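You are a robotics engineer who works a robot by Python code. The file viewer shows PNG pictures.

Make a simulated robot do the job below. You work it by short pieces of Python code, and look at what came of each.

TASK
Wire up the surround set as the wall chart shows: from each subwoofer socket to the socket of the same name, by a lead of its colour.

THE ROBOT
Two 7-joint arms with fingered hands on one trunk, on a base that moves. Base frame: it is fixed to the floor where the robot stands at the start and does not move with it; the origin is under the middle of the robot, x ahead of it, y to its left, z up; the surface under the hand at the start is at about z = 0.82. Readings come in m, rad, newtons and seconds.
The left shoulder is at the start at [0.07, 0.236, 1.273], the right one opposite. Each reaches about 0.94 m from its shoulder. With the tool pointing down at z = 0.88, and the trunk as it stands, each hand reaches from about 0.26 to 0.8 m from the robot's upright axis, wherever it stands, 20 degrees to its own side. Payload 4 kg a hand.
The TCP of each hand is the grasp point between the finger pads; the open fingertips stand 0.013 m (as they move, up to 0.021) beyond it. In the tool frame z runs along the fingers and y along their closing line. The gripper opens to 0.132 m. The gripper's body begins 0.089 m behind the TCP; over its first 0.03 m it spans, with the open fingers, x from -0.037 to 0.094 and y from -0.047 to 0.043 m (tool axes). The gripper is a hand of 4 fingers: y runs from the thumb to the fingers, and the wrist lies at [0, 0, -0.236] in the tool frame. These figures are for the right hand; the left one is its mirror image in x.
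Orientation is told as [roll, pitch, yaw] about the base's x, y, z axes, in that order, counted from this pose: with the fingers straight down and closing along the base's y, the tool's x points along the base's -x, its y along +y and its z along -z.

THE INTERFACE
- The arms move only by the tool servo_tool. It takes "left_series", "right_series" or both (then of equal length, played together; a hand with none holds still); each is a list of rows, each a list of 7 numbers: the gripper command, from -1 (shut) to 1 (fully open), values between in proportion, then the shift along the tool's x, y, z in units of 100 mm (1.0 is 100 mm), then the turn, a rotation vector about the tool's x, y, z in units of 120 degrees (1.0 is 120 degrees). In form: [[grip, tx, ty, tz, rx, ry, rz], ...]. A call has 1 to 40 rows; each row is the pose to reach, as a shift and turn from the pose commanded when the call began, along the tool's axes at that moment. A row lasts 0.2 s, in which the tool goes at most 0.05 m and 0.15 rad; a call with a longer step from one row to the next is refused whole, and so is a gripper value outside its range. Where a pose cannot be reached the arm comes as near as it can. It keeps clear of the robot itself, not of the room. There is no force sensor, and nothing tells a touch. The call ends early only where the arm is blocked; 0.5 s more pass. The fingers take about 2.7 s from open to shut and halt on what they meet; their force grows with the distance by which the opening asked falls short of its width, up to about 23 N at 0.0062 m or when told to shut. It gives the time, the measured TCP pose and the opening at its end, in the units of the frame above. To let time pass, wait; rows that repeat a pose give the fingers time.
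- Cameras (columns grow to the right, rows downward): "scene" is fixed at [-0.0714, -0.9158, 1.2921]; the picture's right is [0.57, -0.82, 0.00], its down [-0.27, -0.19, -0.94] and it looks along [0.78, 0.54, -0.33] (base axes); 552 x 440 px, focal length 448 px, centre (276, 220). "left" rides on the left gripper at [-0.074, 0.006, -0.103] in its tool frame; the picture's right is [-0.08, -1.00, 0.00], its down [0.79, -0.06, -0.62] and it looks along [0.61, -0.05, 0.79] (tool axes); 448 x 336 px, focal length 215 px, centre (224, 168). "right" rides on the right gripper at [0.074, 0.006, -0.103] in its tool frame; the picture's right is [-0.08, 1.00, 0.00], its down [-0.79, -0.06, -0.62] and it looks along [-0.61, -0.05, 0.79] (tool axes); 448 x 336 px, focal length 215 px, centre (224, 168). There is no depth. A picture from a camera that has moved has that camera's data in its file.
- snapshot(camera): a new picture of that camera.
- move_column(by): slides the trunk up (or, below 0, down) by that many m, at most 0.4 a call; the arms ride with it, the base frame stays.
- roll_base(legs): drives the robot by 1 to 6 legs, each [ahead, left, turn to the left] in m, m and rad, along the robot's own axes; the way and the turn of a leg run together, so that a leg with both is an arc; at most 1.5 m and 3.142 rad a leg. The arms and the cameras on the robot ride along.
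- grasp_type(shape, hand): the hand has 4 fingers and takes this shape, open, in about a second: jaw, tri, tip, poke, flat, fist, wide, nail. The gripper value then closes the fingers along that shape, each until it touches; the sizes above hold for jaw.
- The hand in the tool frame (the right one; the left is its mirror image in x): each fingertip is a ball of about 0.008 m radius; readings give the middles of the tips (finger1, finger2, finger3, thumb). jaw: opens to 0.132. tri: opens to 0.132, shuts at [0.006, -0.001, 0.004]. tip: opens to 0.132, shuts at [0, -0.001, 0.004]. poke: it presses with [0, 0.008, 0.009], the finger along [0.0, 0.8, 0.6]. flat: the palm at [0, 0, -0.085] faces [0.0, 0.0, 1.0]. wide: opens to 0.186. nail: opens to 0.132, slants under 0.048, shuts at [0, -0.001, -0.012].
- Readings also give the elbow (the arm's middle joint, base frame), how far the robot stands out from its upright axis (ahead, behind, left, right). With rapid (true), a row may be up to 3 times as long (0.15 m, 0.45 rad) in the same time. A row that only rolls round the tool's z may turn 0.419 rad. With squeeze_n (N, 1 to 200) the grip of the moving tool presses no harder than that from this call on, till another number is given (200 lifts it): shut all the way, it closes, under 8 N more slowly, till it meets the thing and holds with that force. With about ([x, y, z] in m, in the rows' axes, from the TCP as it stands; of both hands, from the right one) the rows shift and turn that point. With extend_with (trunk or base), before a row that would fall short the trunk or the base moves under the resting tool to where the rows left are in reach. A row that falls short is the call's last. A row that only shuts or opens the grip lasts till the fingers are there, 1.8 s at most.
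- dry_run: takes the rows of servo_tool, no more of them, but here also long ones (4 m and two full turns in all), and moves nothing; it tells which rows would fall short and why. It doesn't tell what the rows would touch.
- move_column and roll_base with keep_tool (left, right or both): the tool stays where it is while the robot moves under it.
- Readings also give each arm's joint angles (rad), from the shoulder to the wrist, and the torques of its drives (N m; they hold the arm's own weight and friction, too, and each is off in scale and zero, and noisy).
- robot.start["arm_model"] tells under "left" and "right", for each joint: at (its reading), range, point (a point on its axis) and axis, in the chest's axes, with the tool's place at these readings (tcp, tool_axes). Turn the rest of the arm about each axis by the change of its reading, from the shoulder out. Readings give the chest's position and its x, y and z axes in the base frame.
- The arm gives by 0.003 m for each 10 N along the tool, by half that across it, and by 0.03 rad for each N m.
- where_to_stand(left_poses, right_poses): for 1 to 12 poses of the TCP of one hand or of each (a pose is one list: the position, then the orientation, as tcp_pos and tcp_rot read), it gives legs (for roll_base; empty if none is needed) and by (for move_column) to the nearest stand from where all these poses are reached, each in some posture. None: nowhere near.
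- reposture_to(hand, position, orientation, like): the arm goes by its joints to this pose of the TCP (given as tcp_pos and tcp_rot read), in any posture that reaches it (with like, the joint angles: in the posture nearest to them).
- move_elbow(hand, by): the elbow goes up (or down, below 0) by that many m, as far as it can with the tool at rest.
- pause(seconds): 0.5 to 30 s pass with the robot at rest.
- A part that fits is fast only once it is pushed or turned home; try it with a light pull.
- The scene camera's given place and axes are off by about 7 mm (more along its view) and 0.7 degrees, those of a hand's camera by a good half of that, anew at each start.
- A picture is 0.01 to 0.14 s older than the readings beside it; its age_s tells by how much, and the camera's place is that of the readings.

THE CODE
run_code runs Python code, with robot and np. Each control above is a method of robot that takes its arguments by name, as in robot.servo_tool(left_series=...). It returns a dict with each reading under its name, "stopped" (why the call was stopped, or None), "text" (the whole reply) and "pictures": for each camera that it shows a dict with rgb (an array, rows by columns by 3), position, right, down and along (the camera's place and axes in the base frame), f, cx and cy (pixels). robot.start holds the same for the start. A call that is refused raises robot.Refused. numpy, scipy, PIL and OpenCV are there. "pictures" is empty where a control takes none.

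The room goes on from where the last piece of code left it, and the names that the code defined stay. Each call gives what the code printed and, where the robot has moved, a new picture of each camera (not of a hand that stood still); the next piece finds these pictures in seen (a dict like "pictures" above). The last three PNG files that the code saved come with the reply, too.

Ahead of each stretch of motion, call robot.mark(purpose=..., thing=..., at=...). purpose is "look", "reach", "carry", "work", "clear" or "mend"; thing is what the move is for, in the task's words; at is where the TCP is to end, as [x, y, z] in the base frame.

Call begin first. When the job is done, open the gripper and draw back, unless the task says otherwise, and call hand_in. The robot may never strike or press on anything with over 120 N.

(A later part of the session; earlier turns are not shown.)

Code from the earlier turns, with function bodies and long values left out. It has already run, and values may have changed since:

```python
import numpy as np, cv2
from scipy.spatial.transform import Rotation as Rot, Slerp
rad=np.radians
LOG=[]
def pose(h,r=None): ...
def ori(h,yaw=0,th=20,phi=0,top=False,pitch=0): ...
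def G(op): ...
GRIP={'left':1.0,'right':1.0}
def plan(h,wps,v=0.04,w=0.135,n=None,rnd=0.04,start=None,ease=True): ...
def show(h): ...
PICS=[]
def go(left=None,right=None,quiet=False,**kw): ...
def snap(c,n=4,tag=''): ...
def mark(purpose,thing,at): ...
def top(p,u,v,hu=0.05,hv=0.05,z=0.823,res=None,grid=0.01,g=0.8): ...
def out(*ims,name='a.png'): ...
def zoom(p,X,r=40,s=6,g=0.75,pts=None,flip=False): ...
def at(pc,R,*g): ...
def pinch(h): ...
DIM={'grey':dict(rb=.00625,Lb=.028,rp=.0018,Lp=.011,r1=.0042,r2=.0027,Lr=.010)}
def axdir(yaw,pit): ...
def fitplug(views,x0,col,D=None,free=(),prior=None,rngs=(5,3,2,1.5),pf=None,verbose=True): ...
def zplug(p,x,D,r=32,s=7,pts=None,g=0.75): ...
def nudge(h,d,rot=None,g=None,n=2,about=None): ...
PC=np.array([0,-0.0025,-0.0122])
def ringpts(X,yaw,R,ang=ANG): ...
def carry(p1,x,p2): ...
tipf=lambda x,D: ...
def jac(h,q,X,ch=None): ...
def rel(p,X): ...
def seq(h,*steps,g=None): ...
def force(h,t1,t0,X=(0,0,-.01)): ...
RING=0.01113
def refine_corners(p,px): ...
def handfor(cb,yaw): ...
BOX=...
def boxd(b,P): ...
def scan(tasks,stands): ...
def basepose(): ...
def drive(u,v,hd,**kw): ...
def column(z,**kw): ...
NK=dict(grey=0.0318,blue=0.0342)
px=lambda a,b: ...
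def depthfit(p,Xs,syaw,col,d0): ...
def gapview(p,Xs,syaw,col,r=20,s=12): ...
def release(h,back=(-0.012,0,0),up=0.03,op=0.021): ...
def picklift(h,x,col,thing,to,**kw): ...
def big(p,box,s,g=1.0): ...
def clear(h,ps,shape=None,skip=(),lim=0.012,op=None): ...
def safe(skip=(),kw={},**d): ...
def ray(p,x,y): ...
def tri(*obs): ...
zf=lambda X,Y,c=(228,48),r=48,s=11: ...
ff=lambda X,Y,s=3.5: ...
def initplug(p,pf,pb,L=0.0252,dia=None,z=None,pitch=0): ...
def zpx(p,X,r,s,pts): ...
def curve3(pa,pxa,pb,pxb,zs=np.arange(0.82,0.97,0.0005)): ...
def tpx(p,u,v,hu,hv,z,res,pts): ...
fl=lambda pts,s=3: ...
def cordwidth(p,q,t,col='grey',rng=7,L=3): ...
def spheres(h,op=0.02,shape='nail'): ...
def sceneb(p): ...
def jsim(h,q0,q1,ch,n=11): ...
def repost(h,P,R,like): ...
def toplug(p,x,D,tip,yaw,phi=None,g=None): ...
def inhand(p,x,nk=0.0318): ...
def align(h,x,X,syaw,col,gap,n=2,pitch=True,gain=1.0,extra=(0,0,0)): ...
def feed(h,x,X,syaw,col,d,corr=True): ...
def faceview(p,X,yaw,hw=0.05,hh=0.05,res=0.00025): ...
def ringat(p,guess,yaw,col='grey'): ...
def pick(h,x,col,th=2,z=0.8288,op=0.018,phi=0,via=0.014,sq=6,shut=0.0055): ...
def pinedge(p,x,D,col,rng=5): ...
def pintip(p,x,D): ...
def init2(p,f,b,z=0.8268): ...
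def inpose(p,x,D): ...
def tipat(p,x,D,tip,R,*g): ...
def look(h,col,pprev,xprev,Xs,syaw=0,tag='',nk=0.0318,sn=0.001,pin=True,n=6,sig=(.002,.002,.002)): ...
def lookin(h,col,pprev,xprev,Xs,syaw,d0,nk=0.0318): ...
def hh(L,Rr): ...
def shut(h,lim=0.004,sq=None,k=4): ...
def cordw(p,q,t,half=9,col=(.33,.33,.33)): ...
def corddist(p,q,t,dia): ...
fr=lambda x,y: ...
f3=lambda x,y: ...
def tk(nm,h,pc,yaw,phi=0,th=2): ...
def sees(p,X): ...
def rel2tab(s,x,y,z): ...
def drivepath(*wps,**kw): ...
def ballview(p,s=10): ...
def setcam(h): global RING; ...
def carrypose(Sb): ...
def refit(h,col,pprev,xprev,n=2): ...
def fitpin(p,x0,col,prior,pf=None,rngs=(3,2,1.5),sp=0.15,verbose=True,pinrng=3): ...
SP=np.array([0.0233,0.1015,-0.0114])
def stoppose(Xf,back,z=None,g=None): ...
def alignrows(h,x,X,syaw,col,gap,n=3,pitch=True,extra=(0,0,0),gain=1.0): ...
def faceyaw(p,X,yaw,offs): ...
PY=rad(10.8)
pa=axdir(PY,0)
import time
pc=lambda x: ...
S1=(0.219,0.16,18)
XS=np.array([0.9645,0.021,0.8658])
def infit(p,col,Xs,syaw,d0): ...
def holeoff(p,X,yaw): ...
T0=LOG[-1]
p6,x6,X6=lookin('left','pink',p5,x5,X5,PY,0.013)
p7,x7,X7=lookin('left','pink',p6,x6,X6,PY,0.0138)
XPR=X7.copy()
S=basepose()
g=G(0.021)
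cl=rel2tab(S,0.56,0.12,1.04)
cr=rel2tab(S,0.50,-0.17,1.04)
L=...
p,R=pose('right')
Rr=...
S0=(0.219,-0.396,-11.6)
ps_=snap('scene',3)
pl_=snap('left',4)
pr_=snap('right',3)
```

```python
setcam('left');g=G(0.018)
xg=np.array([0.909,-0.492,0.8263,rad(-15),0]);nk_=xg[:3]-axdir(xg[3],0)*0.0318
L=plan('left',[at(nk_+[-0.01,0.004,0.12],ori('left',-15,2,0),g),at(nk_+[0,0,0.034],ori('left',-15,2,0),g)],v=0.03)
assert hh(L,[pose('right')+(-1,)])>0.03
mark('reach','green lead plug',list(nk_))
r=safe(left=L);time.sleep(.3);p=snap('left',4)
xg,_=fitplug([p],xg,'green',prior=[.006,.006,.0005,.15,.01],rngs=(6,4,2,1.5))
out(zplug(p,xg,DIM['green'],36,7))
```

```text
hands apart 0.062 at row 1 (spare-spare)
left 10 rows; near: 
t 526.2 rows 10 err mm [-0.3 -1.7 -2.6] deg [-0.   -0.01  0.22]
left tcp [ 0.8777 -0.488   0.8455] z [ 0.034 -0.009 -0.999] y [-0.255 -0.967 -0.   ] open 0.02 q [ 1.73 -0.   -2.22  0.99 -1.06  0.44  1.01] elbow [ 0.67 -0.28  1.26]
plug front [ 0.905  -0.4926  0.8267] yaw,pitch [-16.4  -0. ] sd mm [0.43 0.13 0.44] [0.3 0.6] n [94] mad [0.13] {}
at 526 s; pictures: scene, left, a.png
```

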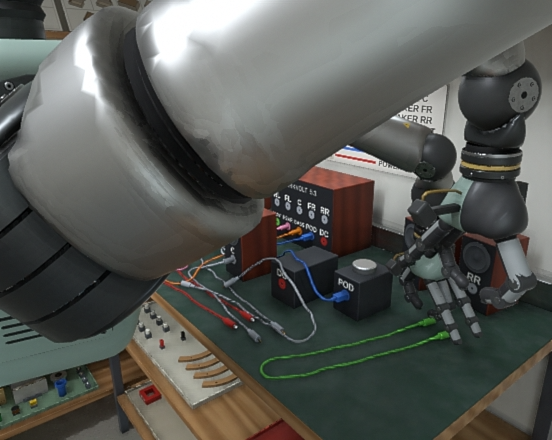

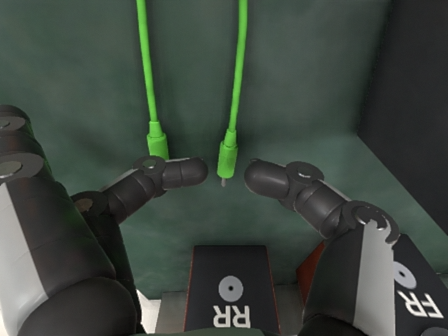

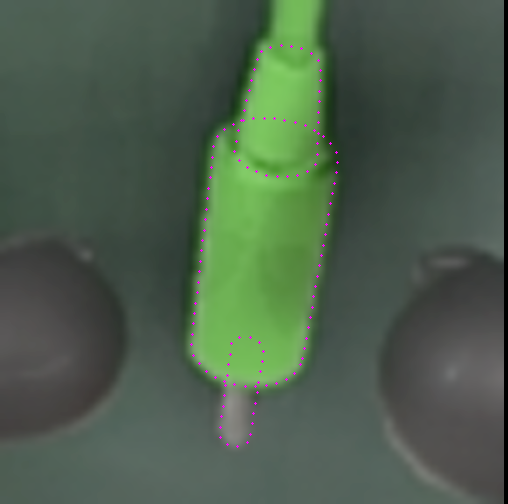

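```python
mark('reach','green lead plug',list(xg[:3]-axdir(xg[3],0)*0.0318))
pL,xL=picklift('left',xg,'green','green lead',[0.875,-0.484,0.853],th=5,phi=2)
print('in hand',*inhand(pL,xL))
```

```text
left 4 rows; near: bench-tip -1mm@3, bench-spare 1mm@3
closed 0.003 [[-0.0233, 0.0974, -0.0088], [0.0003, 0.0072, -0.0118], [0.0234, 0.098, -0.0093], [-0.0001, -0.0115, -0.0124]] [ 0.8735 -0.483   0.8307]
plug front [ 0.9068 -0.494   0.8271] yaw,pitch [-18.6  -0.1] sd mm [0.67 0.21 0.45] [0.7 0.6] n [58] mad [0.18] {}
plug front [ 0.9069 -0.4926  0.8514] yaw,pitch [-18.4   0.5] sd mm [0.91 0.26 0.67] [0.7 2.5] n [59] mad [0.12] {}
open 0.0011 in-hand shift mm [-0.5  0.3  1.2]
in hand [ 3.3 -4.6 -8.4] [1.8 4.4]
at 530 s; pictures: scene, left, a.png
```

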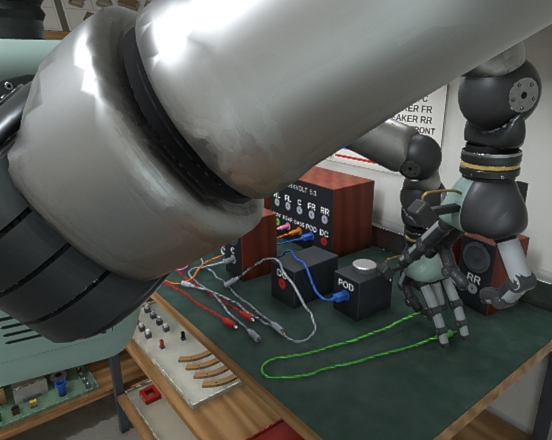

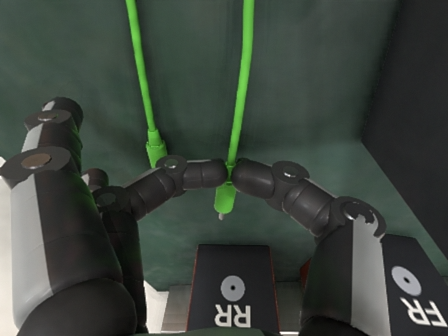

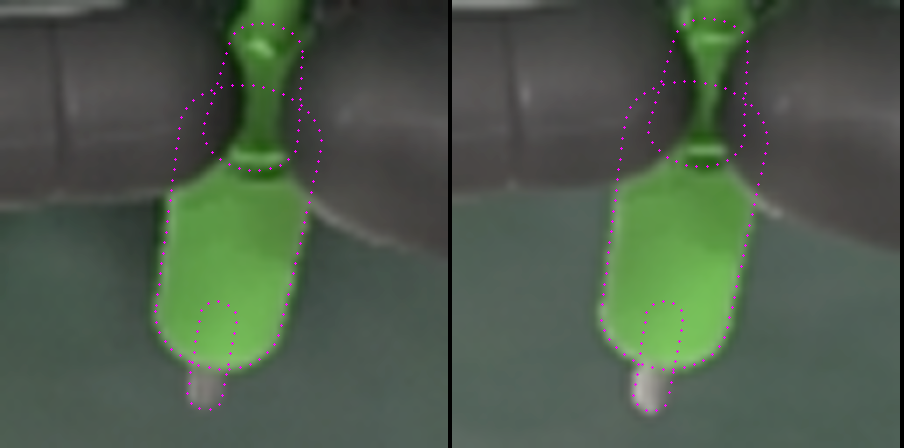

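```python
g=G(0.018)
xg2=np.array([0.891,-0.538,0.8263,rad(-15),0]);nk_=xg2[:3]-axdir(xg2[3],0)*0.0318
L=plan('left',[at((0.83,-0.465,0.95),ori('left',-15,4,2),-1.0),at((0.73,-0.39,1.03),ori('left',-10,2,0),-1.0),at((0.665,-0.30,1.045),ori('left',-5,2,0),-1.0)],v=0.035)
R1=plan('right',[at((0.80,-0.655,0.96),ori('right',-15,4,0),g),at(nk_+[-0.003,-0.02,0.075],ori('right',-15,5,-2),g),at(nk_+[0,0,0.034],ori('right',-15,5,-2),g)],v=0.03)
for k in range(0,8):
    Rr=[pose('right')+(GRIP['right'],)]*k+R1
    if hh(L,Rr)>0.05: break
print(k,len(L),len(Rr))
mark('reach','green lead plug',list(nk_))
r=safe(left=L,right=Rr,kw=dict(squeeze_n=10));time.sleep(.4);setcam('right');p=snap('right',4)
xg2,_=fitplug([p],xg2,'green',prior=[.008,.008,.0005,.15,.01],rngs=(8,5,3,2,1.5))
out(zplug(p,xg2,DIM['green'],36,7))
```

```text
hands apart -0.002 at row 4 (spare-spare)
hands apart 0.011 at row 4 (spare-spare)
hands apart 0.016 at row 4 (spare-spare)
hands apart 0.027 at row 5 (spare-spare)
hands apart 0.032 at row 5 (spare-spare)
hands apart 0.045 at row 6 (spare-spare)
hands apart 0.051 at row 6 (spare-spare)
6 12 19
left 12 rows; near: 
right 19 rows; near: 
t 534.5 rows 19 err mm [ 0.4  2.8 -0.8] deg [-0.18 -0.1  -0.1 ]
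left tcp [ 0.6656 -0.2997  1.032 ] z [ 0.037 -0.006 -0.999] y [-0.089 -0.996  0.003] open 0.0001 q [ 2.34  0.74 -2.05  2.29 -1.25  0.42  1.6 ] elbow [ 0.58 -0.02  1.4 ]
t 534.5 rows 19 err mm [-1.  -1.4  0.5] deg [-0.08 -0.08  0.08]
right tcp [ 0.8611 -0.5286  0.8487] z [ 0.095  0.01  -0.995] y [0.257 0.966 0.034] open 0.018 q [ 1.73 -0.08 -2.19  1.01 -1.03  0.38  1.24] elbow [ 0.59 -0.67  1.26]
plug front [ 0.8926 -0.5383  0.8266] yaw,pitch [-14.1   0.1] sd mm [0.44 0.17 0.43] [0.3 0.6] n [87] mad [0.12] {}
at 535 s; pictures: scene, right, left, a.png
```

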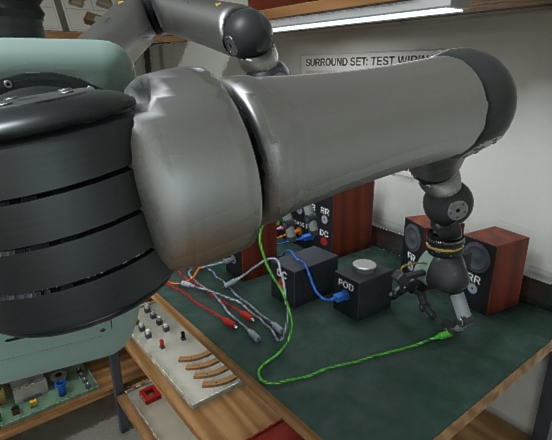

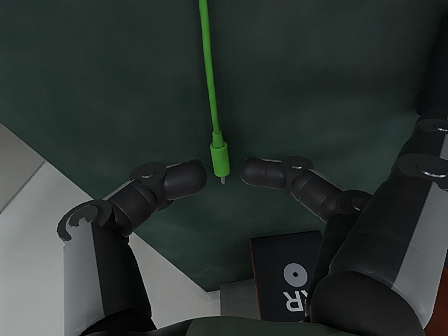

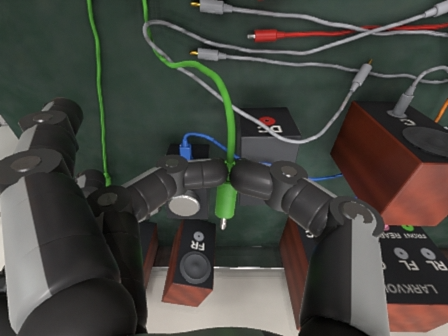

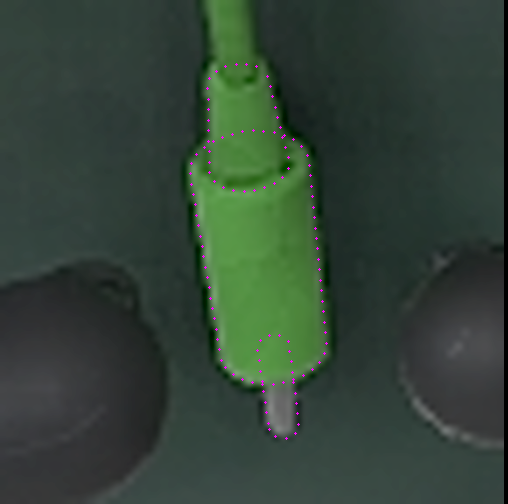

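```python
pR,xR=picklift('right',xg2,'green','green lead',[0.862,-0.53,0.853],th=6,phi=-2)
print('in hand',*inhand(pR,xR));pl_=snap('left',3);ps_=snap('scene',4)
out(zoom(pl_,(170,50),50,8,flip=True),zoom(ps_,(285,330),45,9),name='b.png')
```

```text
right 5 rows; near: bench-tip -1mm@4, bench-spare 1mm@4
closed 0.008 closed 0.005 [[0.0227, 0.0975, -0.0076], [0.0002, 0.0065, -0.0123], [-0.0232, 0.0936, -0.0048], [0.0005, -0.0125, -0.0124]] [ 0.862 -0.528  0.829]
plug front [ 0.8947 -0.5358  0.8268] yaw,pitch [-13.1   0.1] sd mm [0.67 0.22 0.44] [0.6 0.6] n [59] mad [0.1] {}
plug front [ 0.894  -0.5362  0.8493] yaw,pitch [-13.1   0. ] sd mm [0.93 0.29 0.67] [0.7 2.6] n [58] mad [0.12] {}
open 0.0025 in-hand shift mm [ 0.1  0.5 -0.7]
in hand [-0.6 -2.3 -9.5] [1.2 5.7]
at 538 s; pictures: scene, right, a.png, b.png
```

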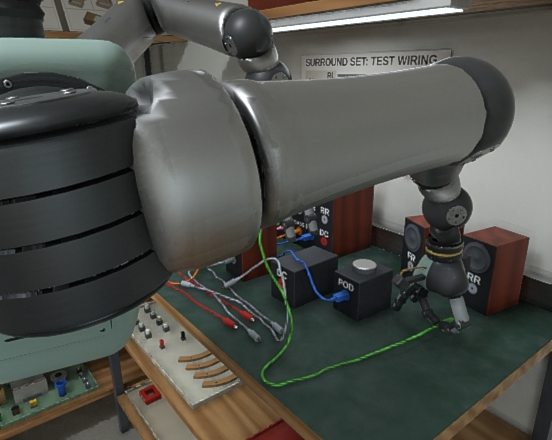

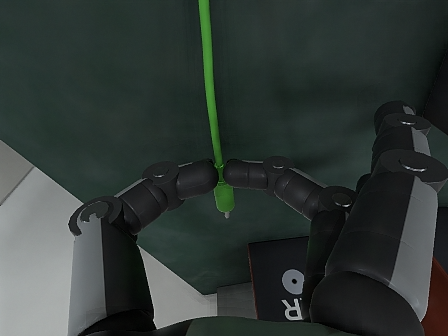

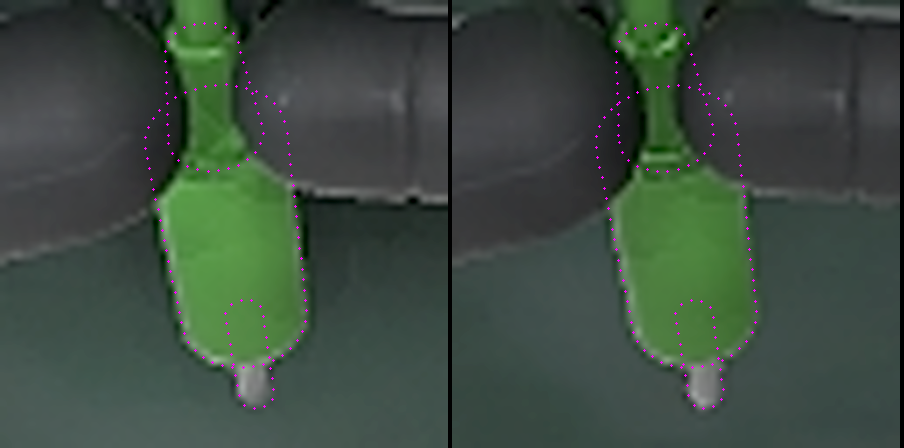

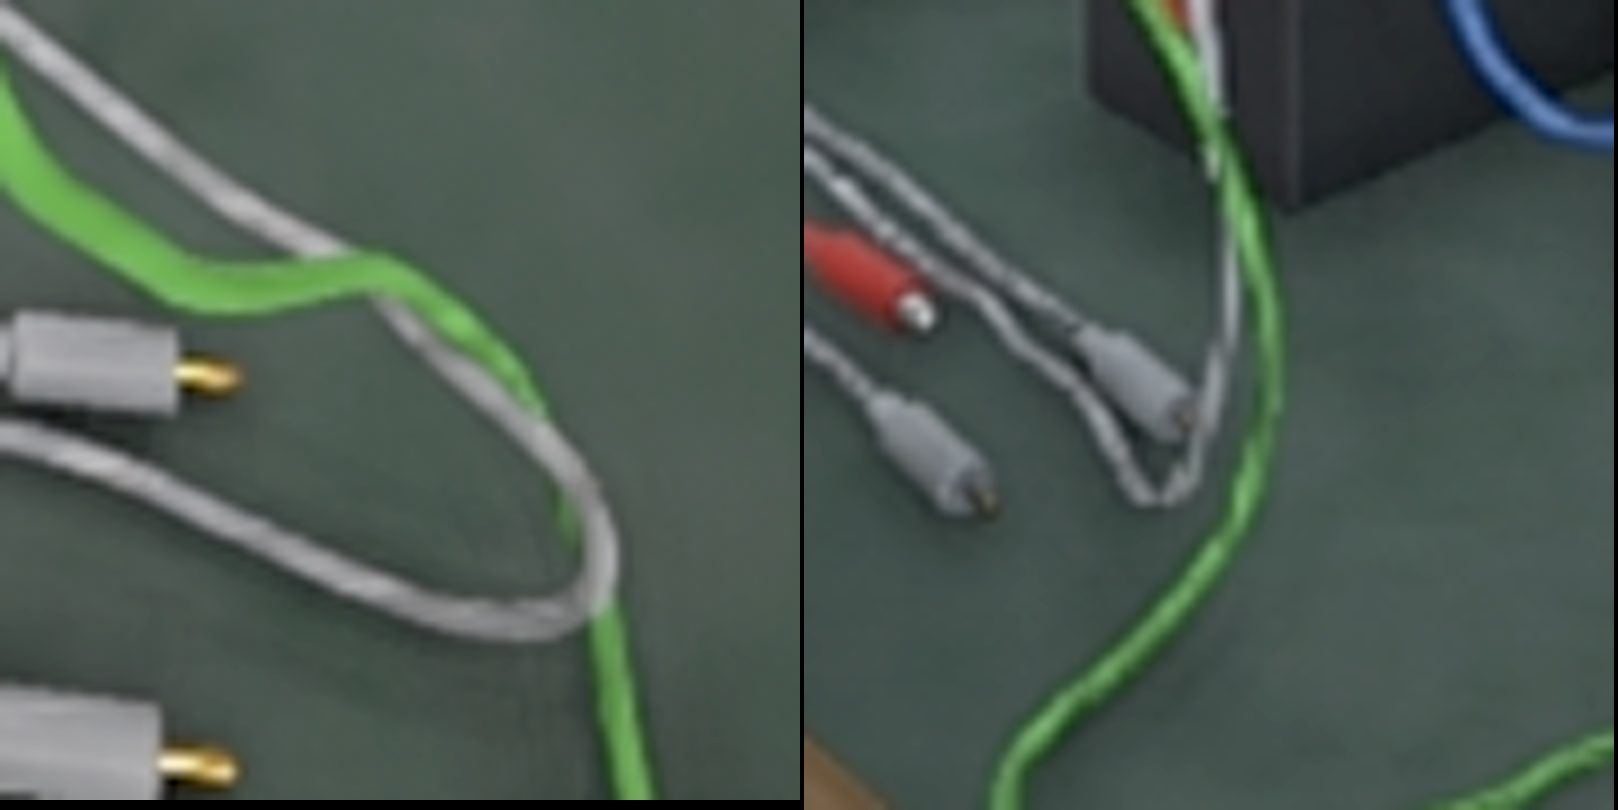

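```python
S=basepose();cl=rel2tab(S,0.46,0.19,1.17);cr=rel2tab(S,0.46,-0.22,1.17)
Rr=plan('right',[at((0.83,-0.565,0.94),ori('right',-15,5,0),-1.0),at(cr,ori('right',S[2]-5,2,0),-1.0)],v=0.035)
L=plan('left',[at((0.675,-0.345,1.12),ori('left',-6,2,0),-1.0),at(cl,ori('left',S[2]+5,2,0),-1.0)],n=len(Rr));assert hh(L,Rr)>0.04
mark('carry','green lead',list(cr))
r=safe(left=L,right=Rr,kw=dict(squeeze_n=10))
```

```text
hands apart 0.107 at row 8 (spare-spare)
left 15 rows; near: 
right 15 rows; near: 
t 542.5 rows 15 err mm [-1.5 -2.2 -0. ] deg [ 0.05 -0.07  0.24]
left tcp [ 0.7076 -0.3164  1.1578] z [ 0.036 -0.003 -0.999] y [-0.108 -0.994 -0.001] open 0.0001 q [ 2.62  0.57 -2.16  1.98 -1.29  0.76  1.36] elbow [ 0.54 -0.06  1.48]
t 542.5 rows 15 err mm [1.  0.1 0.2] deg [-0.07 -0.04  0.24]
right tcp [ 0.63   -0.7113  1.158 ] z [ 0.034 -0.011 -0.999] y [ 0.279  0.96  -0.001] open 0.0004 q [ 2.64  0.63 -2.2   1.98 -1.33  0.74  1.25] elbow [ 0.36 -0.86  1.48]
at 543 s; pictures: scene, right, left
```

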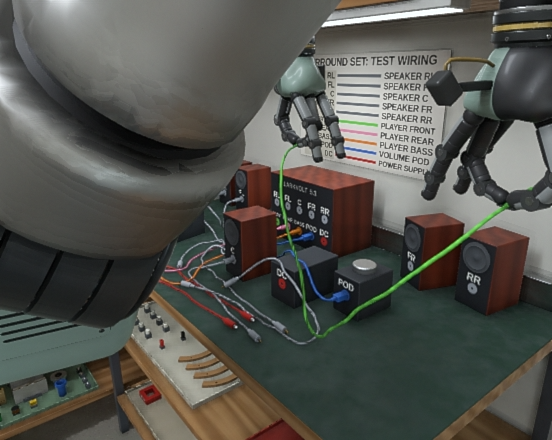

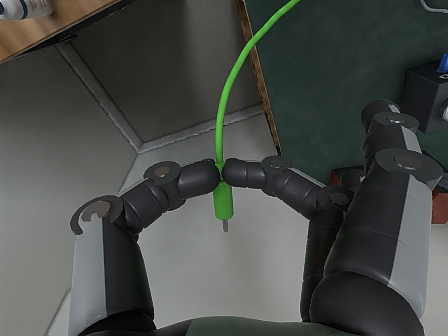

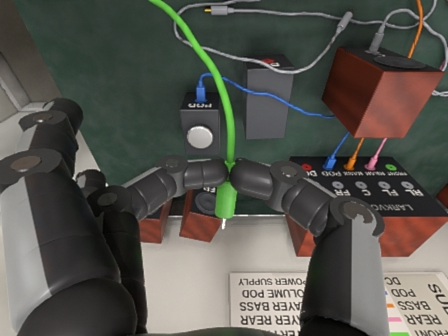

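```python
mark('carry','green lead',list(rel2tab(S1,0.46,-0.22,1.17)))
r=drivepath((0.205,-0.11,7),(0.217,0.158,18))
time.sleep(.5);pl_=snap('left',4);pr_=snap('right',4)
def refitpin(h,col,pprev,xprev,p,sn=0.0015):
    setcam(h);xc=carry(pprev,xprev,p);neck=xc[:3]-axdir(*xc[3:5])*NK[col]
    x=fitpin(p,xc,col,[.006,.006,.006,.15,.2],pf=lambda x:(x[:3]-axdir(*x[3:5])*NK[col]-neck)/sn,rngs=(6,4,2,1.5),pinrng=4);print('in hand',*inhand(p,x));return p,x
pL1,xL1=refitpin('left','green',pL,xL,pl_);i1=zplug(pL1,xL1,DIM['green'],36,7)
pR1,xR1=refitpin('right','green',pR,xR,pr_)
XS=ringat(pr_,np.array([0.9685,0.071,0.866]),0,'green');print(XS)
out(i1,zplug(pR1,xR1,DIM['green'],36,7),zoom(pr_,XS,25,9,pts=ringpts(XS,0,0.011)))
```

```text
base [ 0.223  0.157 17.859] None t 546.8
plug front [0.6342 0.4867 1.169 ] yaw,pitch [22.5  5. ] sd mm [0.95 0.51 0.89] [0.6 3.2] n [67] mad [0.14] {}
  body only: pitch 4.5 z 1.1689; pin edge strength 4
in hand [ 4.3 -3.6 -7.2] [ 0.6 -2.9]
plug front [0.7602 0.0919 1.1741] yaw,pitch [12.9 14.7] sd mm [0.82 0.16 0.55] [0.5 0.8] n [73] mad [0.14] {}
  body only: pitch 7.6 z 1.1723; pin edge strength 46
in hand [-2.4 -2.5 -7.1] [ -0.2 -12.6]
Traceback (most recent call last):
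  File "code336", line 9, in <module>
    XS=ringat(pr_,np.array([0.9685,0.071,0.866]),0,'green');print(XS)
  File "code163", line 2, in ringat
    X,e=fitring(p,guess,yaw,col,excl=hulls(p,np.r_[guess,yaw,0,0][:6 if 'hw' in DIM[col] else 5],DIM[col])+balls(p),rngs=(5,3,2,1.5),sig=(.004,.004,.004),verbose=False);return X
        ~~~~~~~^^^^^^^^^^^^^^^^^^^^^^^^^^^^^^^^^^^^^^^^^^^^^^^^^^^^^^^^^^^^^^^^^^^^^^^^^^^^^^^^^^^^^^^^^^^^^^^^^^^^^^^^^^^^^^^^^^^^^^^^^^^^^^^^^^^^^^^^^^^^^^^^^^^^^^^^^
IndexError: index -1 is out of bounds for axis 0 with size 0
at 547 s; pictures: scene, right, left
```

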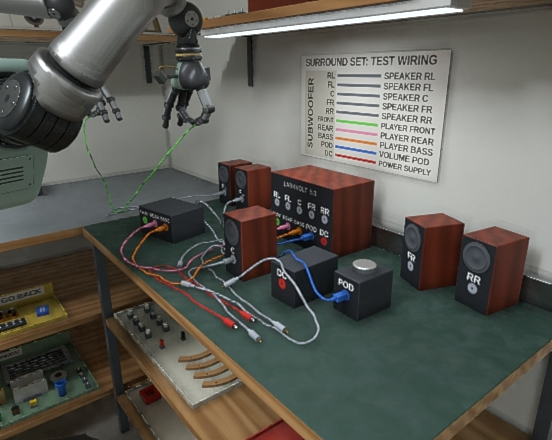

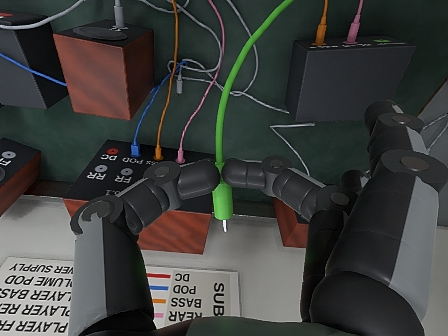

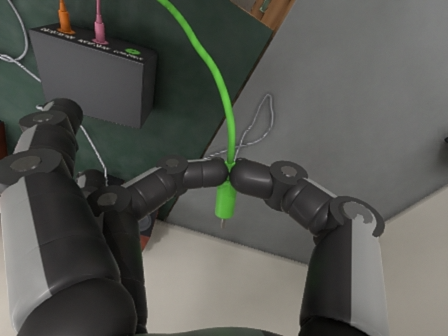

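```python
setcam('right');XS=np.array([0.9688,0.0712,0.8660])
xe=xR1.copy();nk_=xe[:3]-axdir(*xe[3:5])*0.0318;xe[4]=rad(5.5);xe[:3]=nk_+axdir(*xe[3:5])*0.0318
Pt,Rt=toplug(pR1,xe,DIM['green'],XS-[0.016,0,0.0055],0,phi=11);print(Pt+Rt@PC,Rt[:,2])
Rr=plan('right',[at((0.82,0.085,1.01),ori('right',3,0,7),-1.0),(Pt+[-0.02,0.003,0.035],Rt,-1.0),(Pt,Rt,-1.0)],v=0.03,rnd=0.03)
L=plan('left',[at((0.605,0.45,1.02),ori('left',15,2,0),-1.0)],n=len(Rr));assert hh(L,Rr)>0.04
mark('carry','green lead to subwoofer FRONT',list(Pt))
r=safe(left=L,right=Rr,kw=dict(squeeze_n=12))
p1,x1,X1=look('right','green',pR1,xR1,XS);print(holeoff(p1,X1,0))
out(zplug(p1,x1,DIM['green'],45,8,pts=ringpts(X1,0,RING)))
```

```text
[0.9049 0.0722 0.8656] [-0.059  -0.1905 -0.9799]
hands apart 0.183 at row 0 (spare-spare)
left 14 rows; near: 
right 14 rows; near: bench-spare 4mm@13
t 550.2 rows 14 err mm [-0.1  1.3 -1.7] deg [-0.18  0.24 -0.04]
left tcp [0.6059 0.449  1.0061] z [ 0.029  0.006 -1.   ] y [ 0.258 -0.966  0.002] open 0.0001 q [ 2.33  0.57 -2.2   2.15 -1.09  0.4   1.43] elbow [0.39 0.63 1.42]
t 550.2 rows 14 err mm [ 1.3 -1.  -0.2] deg [ 0.29  0.14 -0.16]
right tcp [0.9055 0.0714 0.853 ] z [-0.062 -0.185 -0.981] y [-0.001  0.983 -0.186] open 0.0002 q [ 1.79  0.32 -2.35  1.11 -1.22  0.45  1.07] elbow [ 0.71 -0.03  1.28]
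plug front [0.9388 0.0722 0.8639] yaw,pitch [0.1 6.7] sd mm [0.64 0.18 0.5 ] [0.6 0.7] n [65] mad [0.15] {}
  body only: pitch 9.4 z 0.8647; pin edge strength 11
ring [0.969  0.0716 0.8652] yaw -0.0 sd mm [0.48 0.1  0.32] n 68 mad 0.10
tip-socket mm (along,left,up) [-16.3   0.6   0.4] yaw err 0.1 in hand [-1.2 -0.6 -7.3] [ -1.2 -10.2]
[-0.0419 -0.1827]
at 550 s; pictures: scene, right, left, a.png
```

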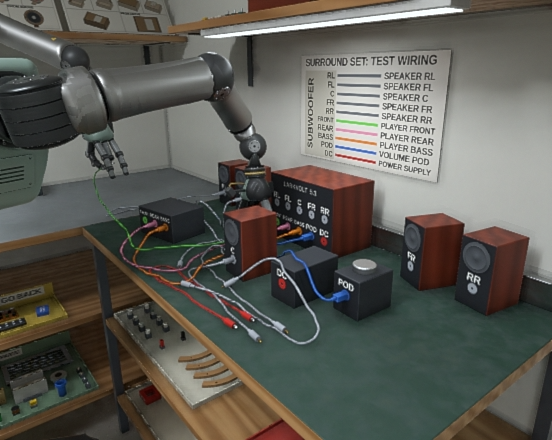

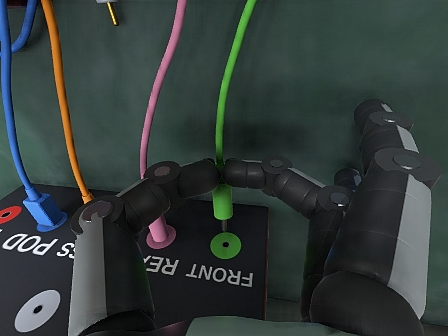

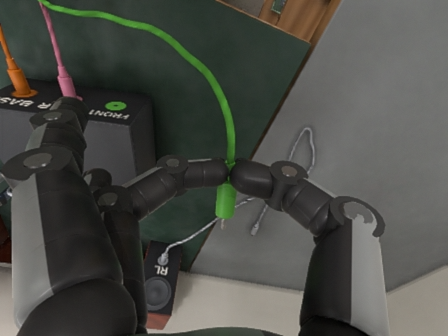

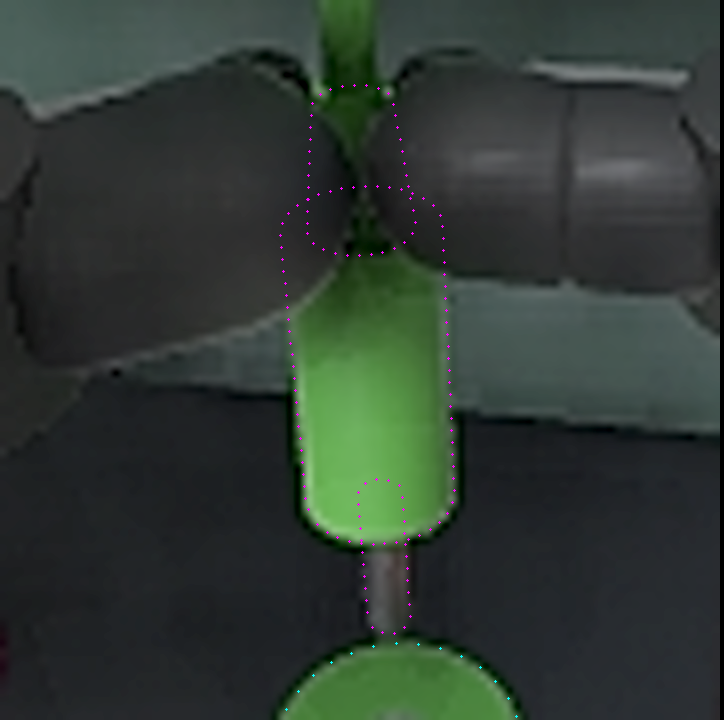

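```python
mark('work','green plug into subwoofer FRONT',list(X1-[0.035,0,0.012]))
t=tipf(x1,DIM['green']);d=X1-[0.0025,0,0.0004]-t
r=go(right=nudge('right',d,n=3,about=t),quiet=True)
p2,x2,X2=look('right','green',p1,x1,X1,pin=False)
print(pose('right')[1][:,2],pinch('right'))
out(zplug(p2,x2,DIM['green'],40,9,pts=ringpts(X2,0,RING)),zoom(p2,X2,16,20,g=.6))
```

```text
plug front [0.952  0.0721 0.8655] yaw,pitch [-0.   7.1] sd mm [0.78 0.24 0.79] [0.8 2.4] n [67] mad [0.12] {}
ring [0.9696 0.0723 0.8665] yaw -0.0 sd mm [0.45 0.11 0.34] n 64 mad 0.12
tip-socket mm (along,left,up) [-3.7 -0.3  0.8] yaw err -0.0 in hand [-1.1 -1.  -9.4] [ -1.4 -10.6]
[-0.0618 -0.1853 -0.9807] [0.9195 0.0711 0.8646]
at 551 s; pictures: scene, right, a.png
```

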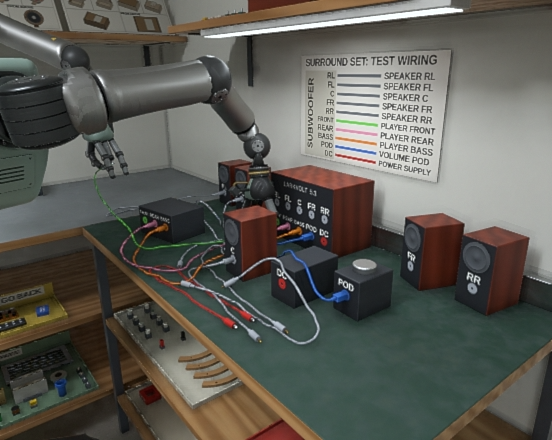

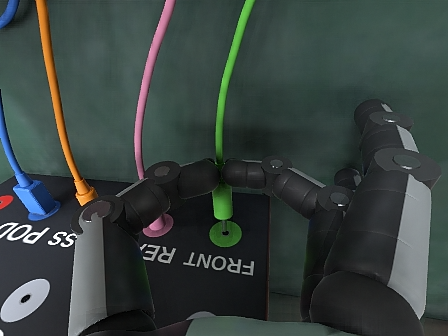

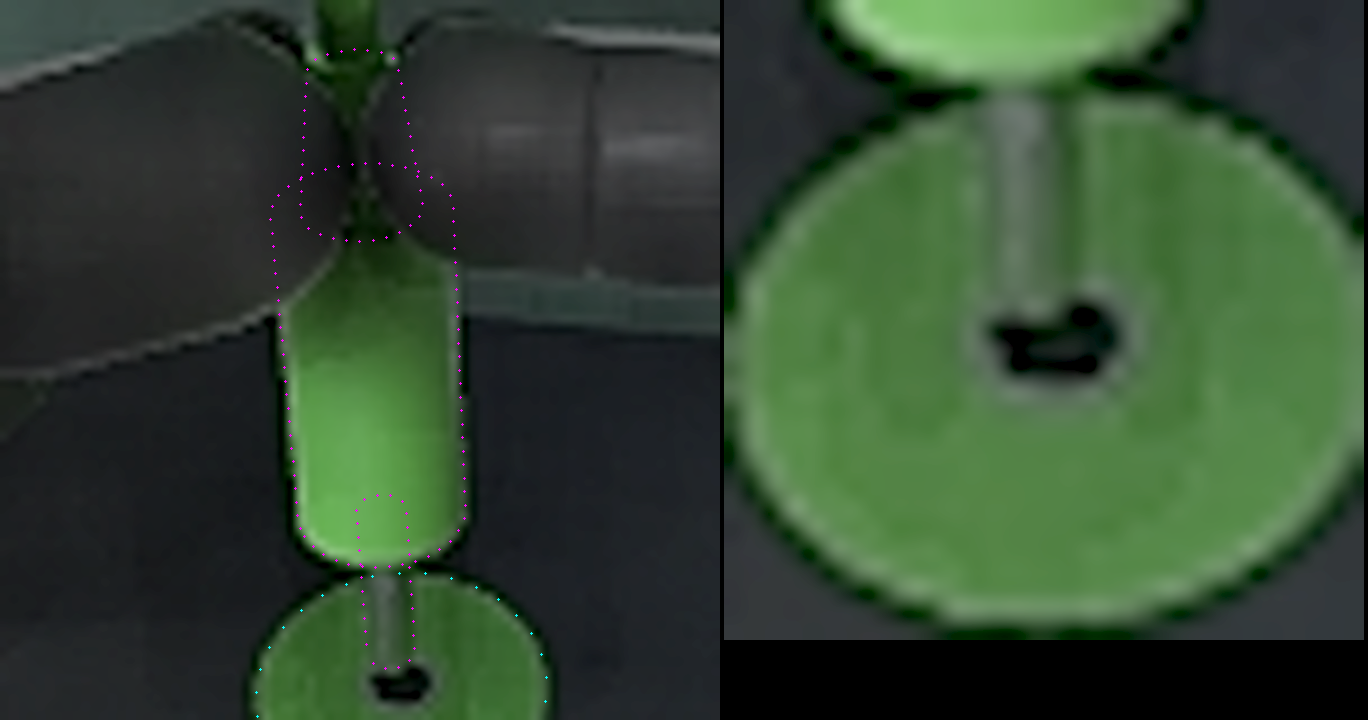

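```python
T0=LOG[-1]
r=go(right=seq('right',(0.0025,0.0005,-0.0005),(0.0072,0.0005,-0.0002)),quiet=True)
p4,x4,X4=lookin('right','green',p2,x2,X2,0,0.003)
print(pose('right')[1][:,2],pinch('right'))
out(zplug(p4,x4,DIM['green'],40,9,pts=ringpts(X4,0,RING)),zoom(p4,X4,16,20,g=.6))
```

```text
depth 1.2 yaw err -0.5 pitch 8.0 in hand [-1.4 -2.2 -6.7] [ -2.  -11.1] socket [0.9695 0.0711 0.865 ] moved [-0.1 -1.2 -1.5] open 0.0003
force on hand [-3.6  0.4  0.2] resid [ 0.7  0.6 -0.7  0.7  0.3  0.2 -0.1]
[-0.0579 -0.1853 -0.981 ] [0.9242 0.0723 0.8642]
at 552 s; pictures: scene, right, a.png
```

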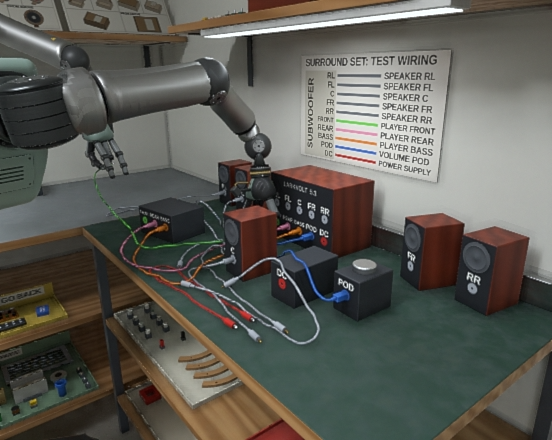

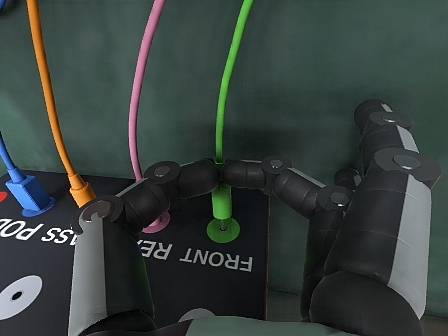

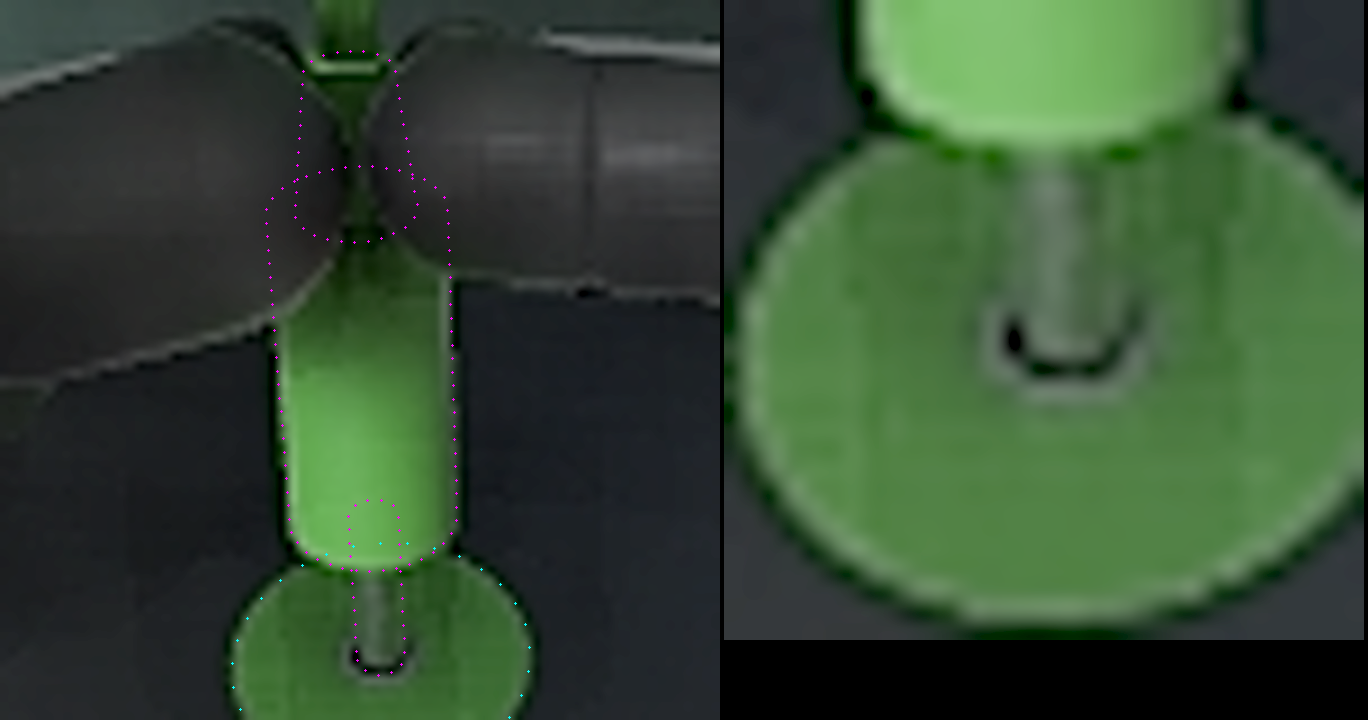

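```python
t=tipf(x4,DIM['green']);nk_=x4[:3]-axdir(*x4[3:5])*0.0318
def chain(h,steps,about):
    "rows: (shift, rotvec deg) each from the pose as it stands, about a point"
    p,R=pose(h);o=[]
    for d,rv in steps:
        Q=Rot.from_rotvec(rad(np.array(rv,float))).as_matrix();o.append((about+Q@(p-about)+np.array(d,float),Q@R,GRIP[h]))
    return o
rows_=chain('right',[((0.0028,0,-0.0008),(0,-1.5,0)),((0.0042,0,0.0016),(0,-2.5,0)),((0.0056,-0.0003,0.004),(0,-3.7,0)),((0.007,-0.0004,0.0062),(0,-5.2,0))],nk_)
r=go(right=rows_,quiet=True)
p5,x5,X5=lookin('right','green',p4,x4,X4,0,0.007)
print(pose('right')[1][:,2],pinch('right'));infit(p5,'green',X5,0,0.007)
out(zplug(p5,x5,DIM['green'],40,9,pts=ringpts(X5,0,RING)),zoom(p5,X5,16,20,g=.6))
```

```text
depth 6.0 yaw err -0.3 pitch 2.7 in hand [ 0.3 -2.7 -8. ] [-0.1 -1.2] socket [0.9697 0.071  0.8653] moved [ 0.2 -0.2  0.3] open 0.0002
force on hand [-8.5 -0.2 -1. ] resid [ 0.3  1.8  1.4  3.4  0.  -1.5  0.1]
[ 0.0241 -0.192  -0.9811] [0.9301 0.072  0.8673]
387 depth 5.7 yaw -0.2 pitch 2.5 ring [0.9697 0.071  0.8653] pinch-ring [-39.3   0.4   3. ] hand yaw -0.4
at 554 s; pictures: scene, right, a.png
```

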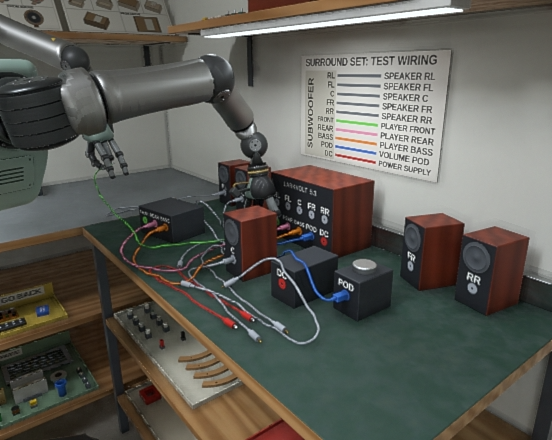

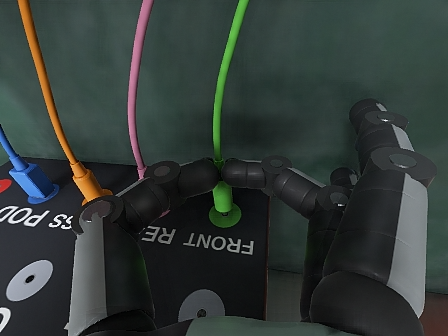

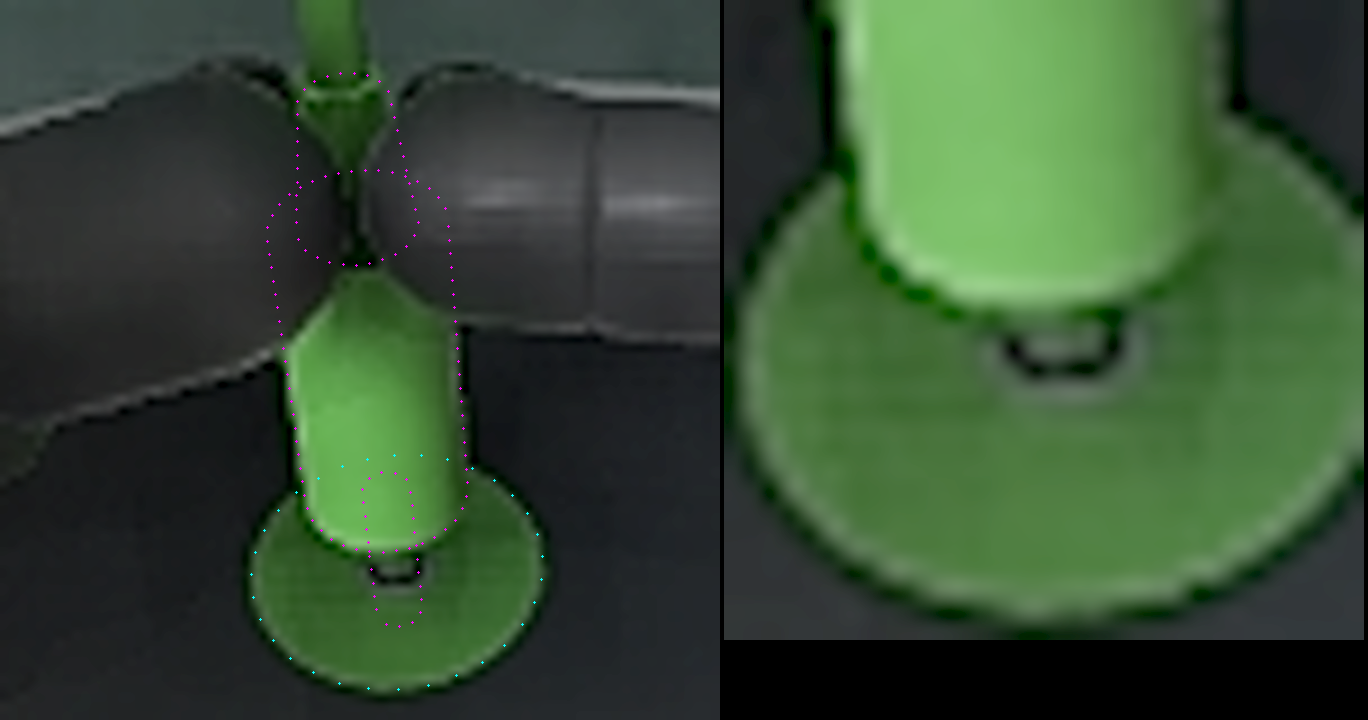

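```python
nk_=x5[:3]-axdir(*x5[3:5])*0.0318
rows_=chain('right',[((0.003,0,0.0009),(0,-1.8,0)),((0.0065,0,0.0013),(0,-3.2,0)),((0.0095,0,0.0013),(0,-4.0,0)),((0.012,0,0.0013),(0,-4.4,0))],nk_)
r=go(right=rows_,quiet=True)
p6,x6,X6=lookin('right','green',p5,x5,X5,0,0.013)
print(pose('right')[1][:,2],pinch('right'));infit(p6,'green',X6,0,0.013)
out(zplug(p6,x6,DIM['green'],40,9,pts=ringpts(X6,0,RING)),zoom(p6,X6,16,20,g=.6))
```

```text
depth 7.4 yaw err 0.8 pitch 2.3 in hand [-0.6 -3.8 -9.5] [1.7 3.1] socket [0.9735 0.0714 0.867 ] moved [3.9 0.5 1.7] open 0.0002
force on hand [-22.3   1.2   0.1] resid [-0.4  0.4  1.5  4.2 -0.7 -2.7 -1.3]
[ 0.0971 -0.1932 -0.9763] [0.9343 0.0727 0.8677]
388 depth 21.5 yaw 2.9 pitch 9.7 ring [0.9735 0.0714 0.8669] pinch-ring [-38.2   0.6   3.3] hand yaw -0.2
at 555 s; pictures: scene, right, a.png
```

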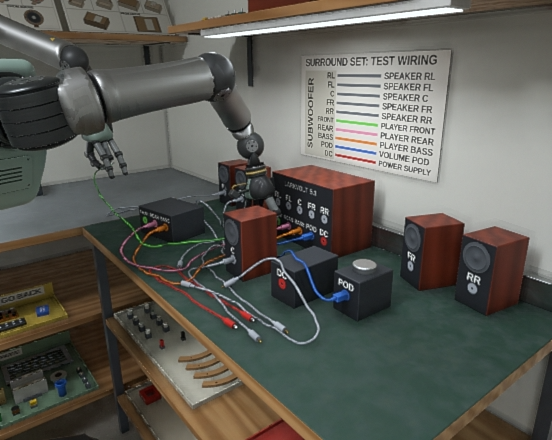

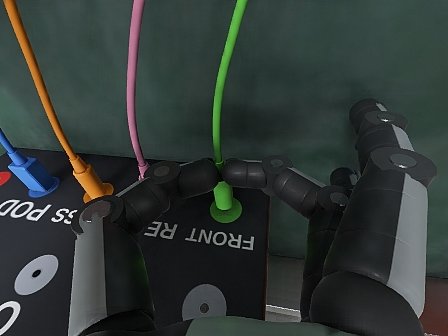

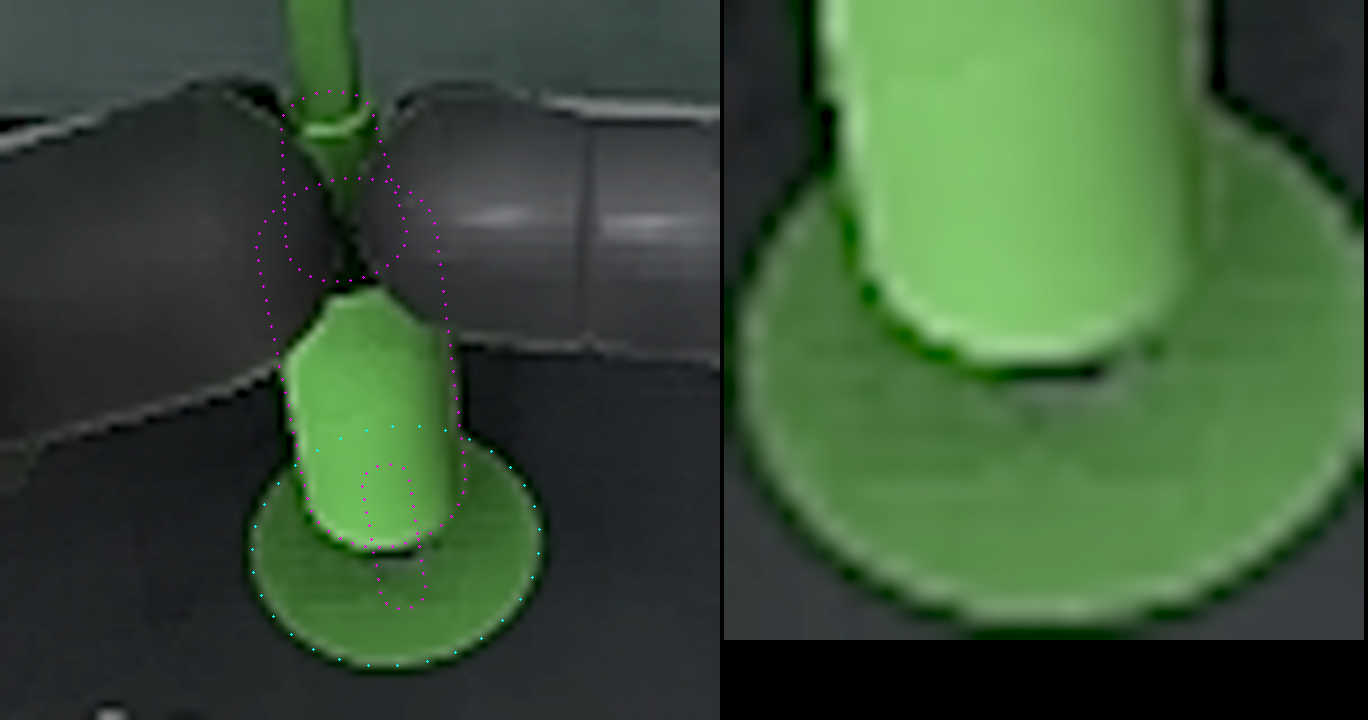

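```python
def deflect(ps):
    for p in ps:
        t=p['tips'];print(p['id'],p['t'],'finger',(t[1]*1e3).round(1),'thumb',(t[3]*1e3).round(1))
deflect([PICS[i] for i in (272,273,274,275,276,277,278)]);print()
deflect([PICS[i] for i in (343,344,345,346,347,348,350,351,352,353)]);print()
deflect([p2,p4,p5,p6])
ims=[zoom(p,(222,190),34,7,g=.6) for p in (p2,p5,p6)];out(*ims)
```

```text
272 410.2 finger [ -0.6   6.  -11.2] thumb [ -0.5 -11.3 -12.5]
273 411.2 finger [ -0.6   6.  -11.2] thumb [ -0.5 -11.3 -12.5]
274 412.3 finger [ -0.6   6.  -11.2] thumb [ -0.5 -11.3 -12.5]
275 413.1 finger [ -0.6   6.  -11.2] thumb [ -0.5 -11.3 -12.5]
276 413.7 finger [ -0.6   6.  -11.2] thumb [ -0.5 -11.3 -12.5]
277 414.2 finger [ -0.6   6.  -11.2] thumb [ -0.5 -11.3 -12.5]
278 415.2 finger [ -0.6   6.  -11.2] thumb [ -0.5 -11.3 -12.5]

343 494.5 finger [  0.    6.9 -10.2] thumb [  0.3 -10.9 -11.1]
344 495.5 finger [-0.3  6.1 -9.4] thumb [  0.3 -10.9 -11.1]
345 496.6 finger [-0.3  6.1 -9.4] thumb [  0.3 -10.9 -11.1]
346 497.5 finger [-0.3  6.1 -9.4] thumb [  0.3 -10.9 -11.1]
347 498.1 finger [-0.3  6.1 -9.4] thumb [  0.3 -10.9 -11.1]
348 498.9 finger [-0.3  6.1 -9.4] thumb [  0.3 -10.9 -11.1]
350 500.0 finger [  0.2   7.6 -10.1] thumb [  0.3 -10.9 -11.1]
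351 501.0 finger [  0.2   7.6 -10.1] thumb [  0.3 -10.9 -11.1]
352 502.0 finger [  0.2   7.6 -10.1] thumb [  0.3 -10.9 -11.1]
353 502.8 finger [  0.2   7.6 -10.1] thumb [  0.3 -10.9 -11.1]

385 551.3 finger [ -1.    8.  -11.5] thumb [ -0.1 -10.3 -13.3]
386 552.2 finger [  0.    5.8 -10.7] thumb [  0.   -9.9 -11.2]
387 553.5 finger [  0.2   7.2 -11.5] thumb [  0.5 -11.6 -12.8]
388 554.7 finger [  0.2   7.2 -11.5] thumb [  0.5 -11.6 -12.8]
at 555 s; pictures: a.png
```

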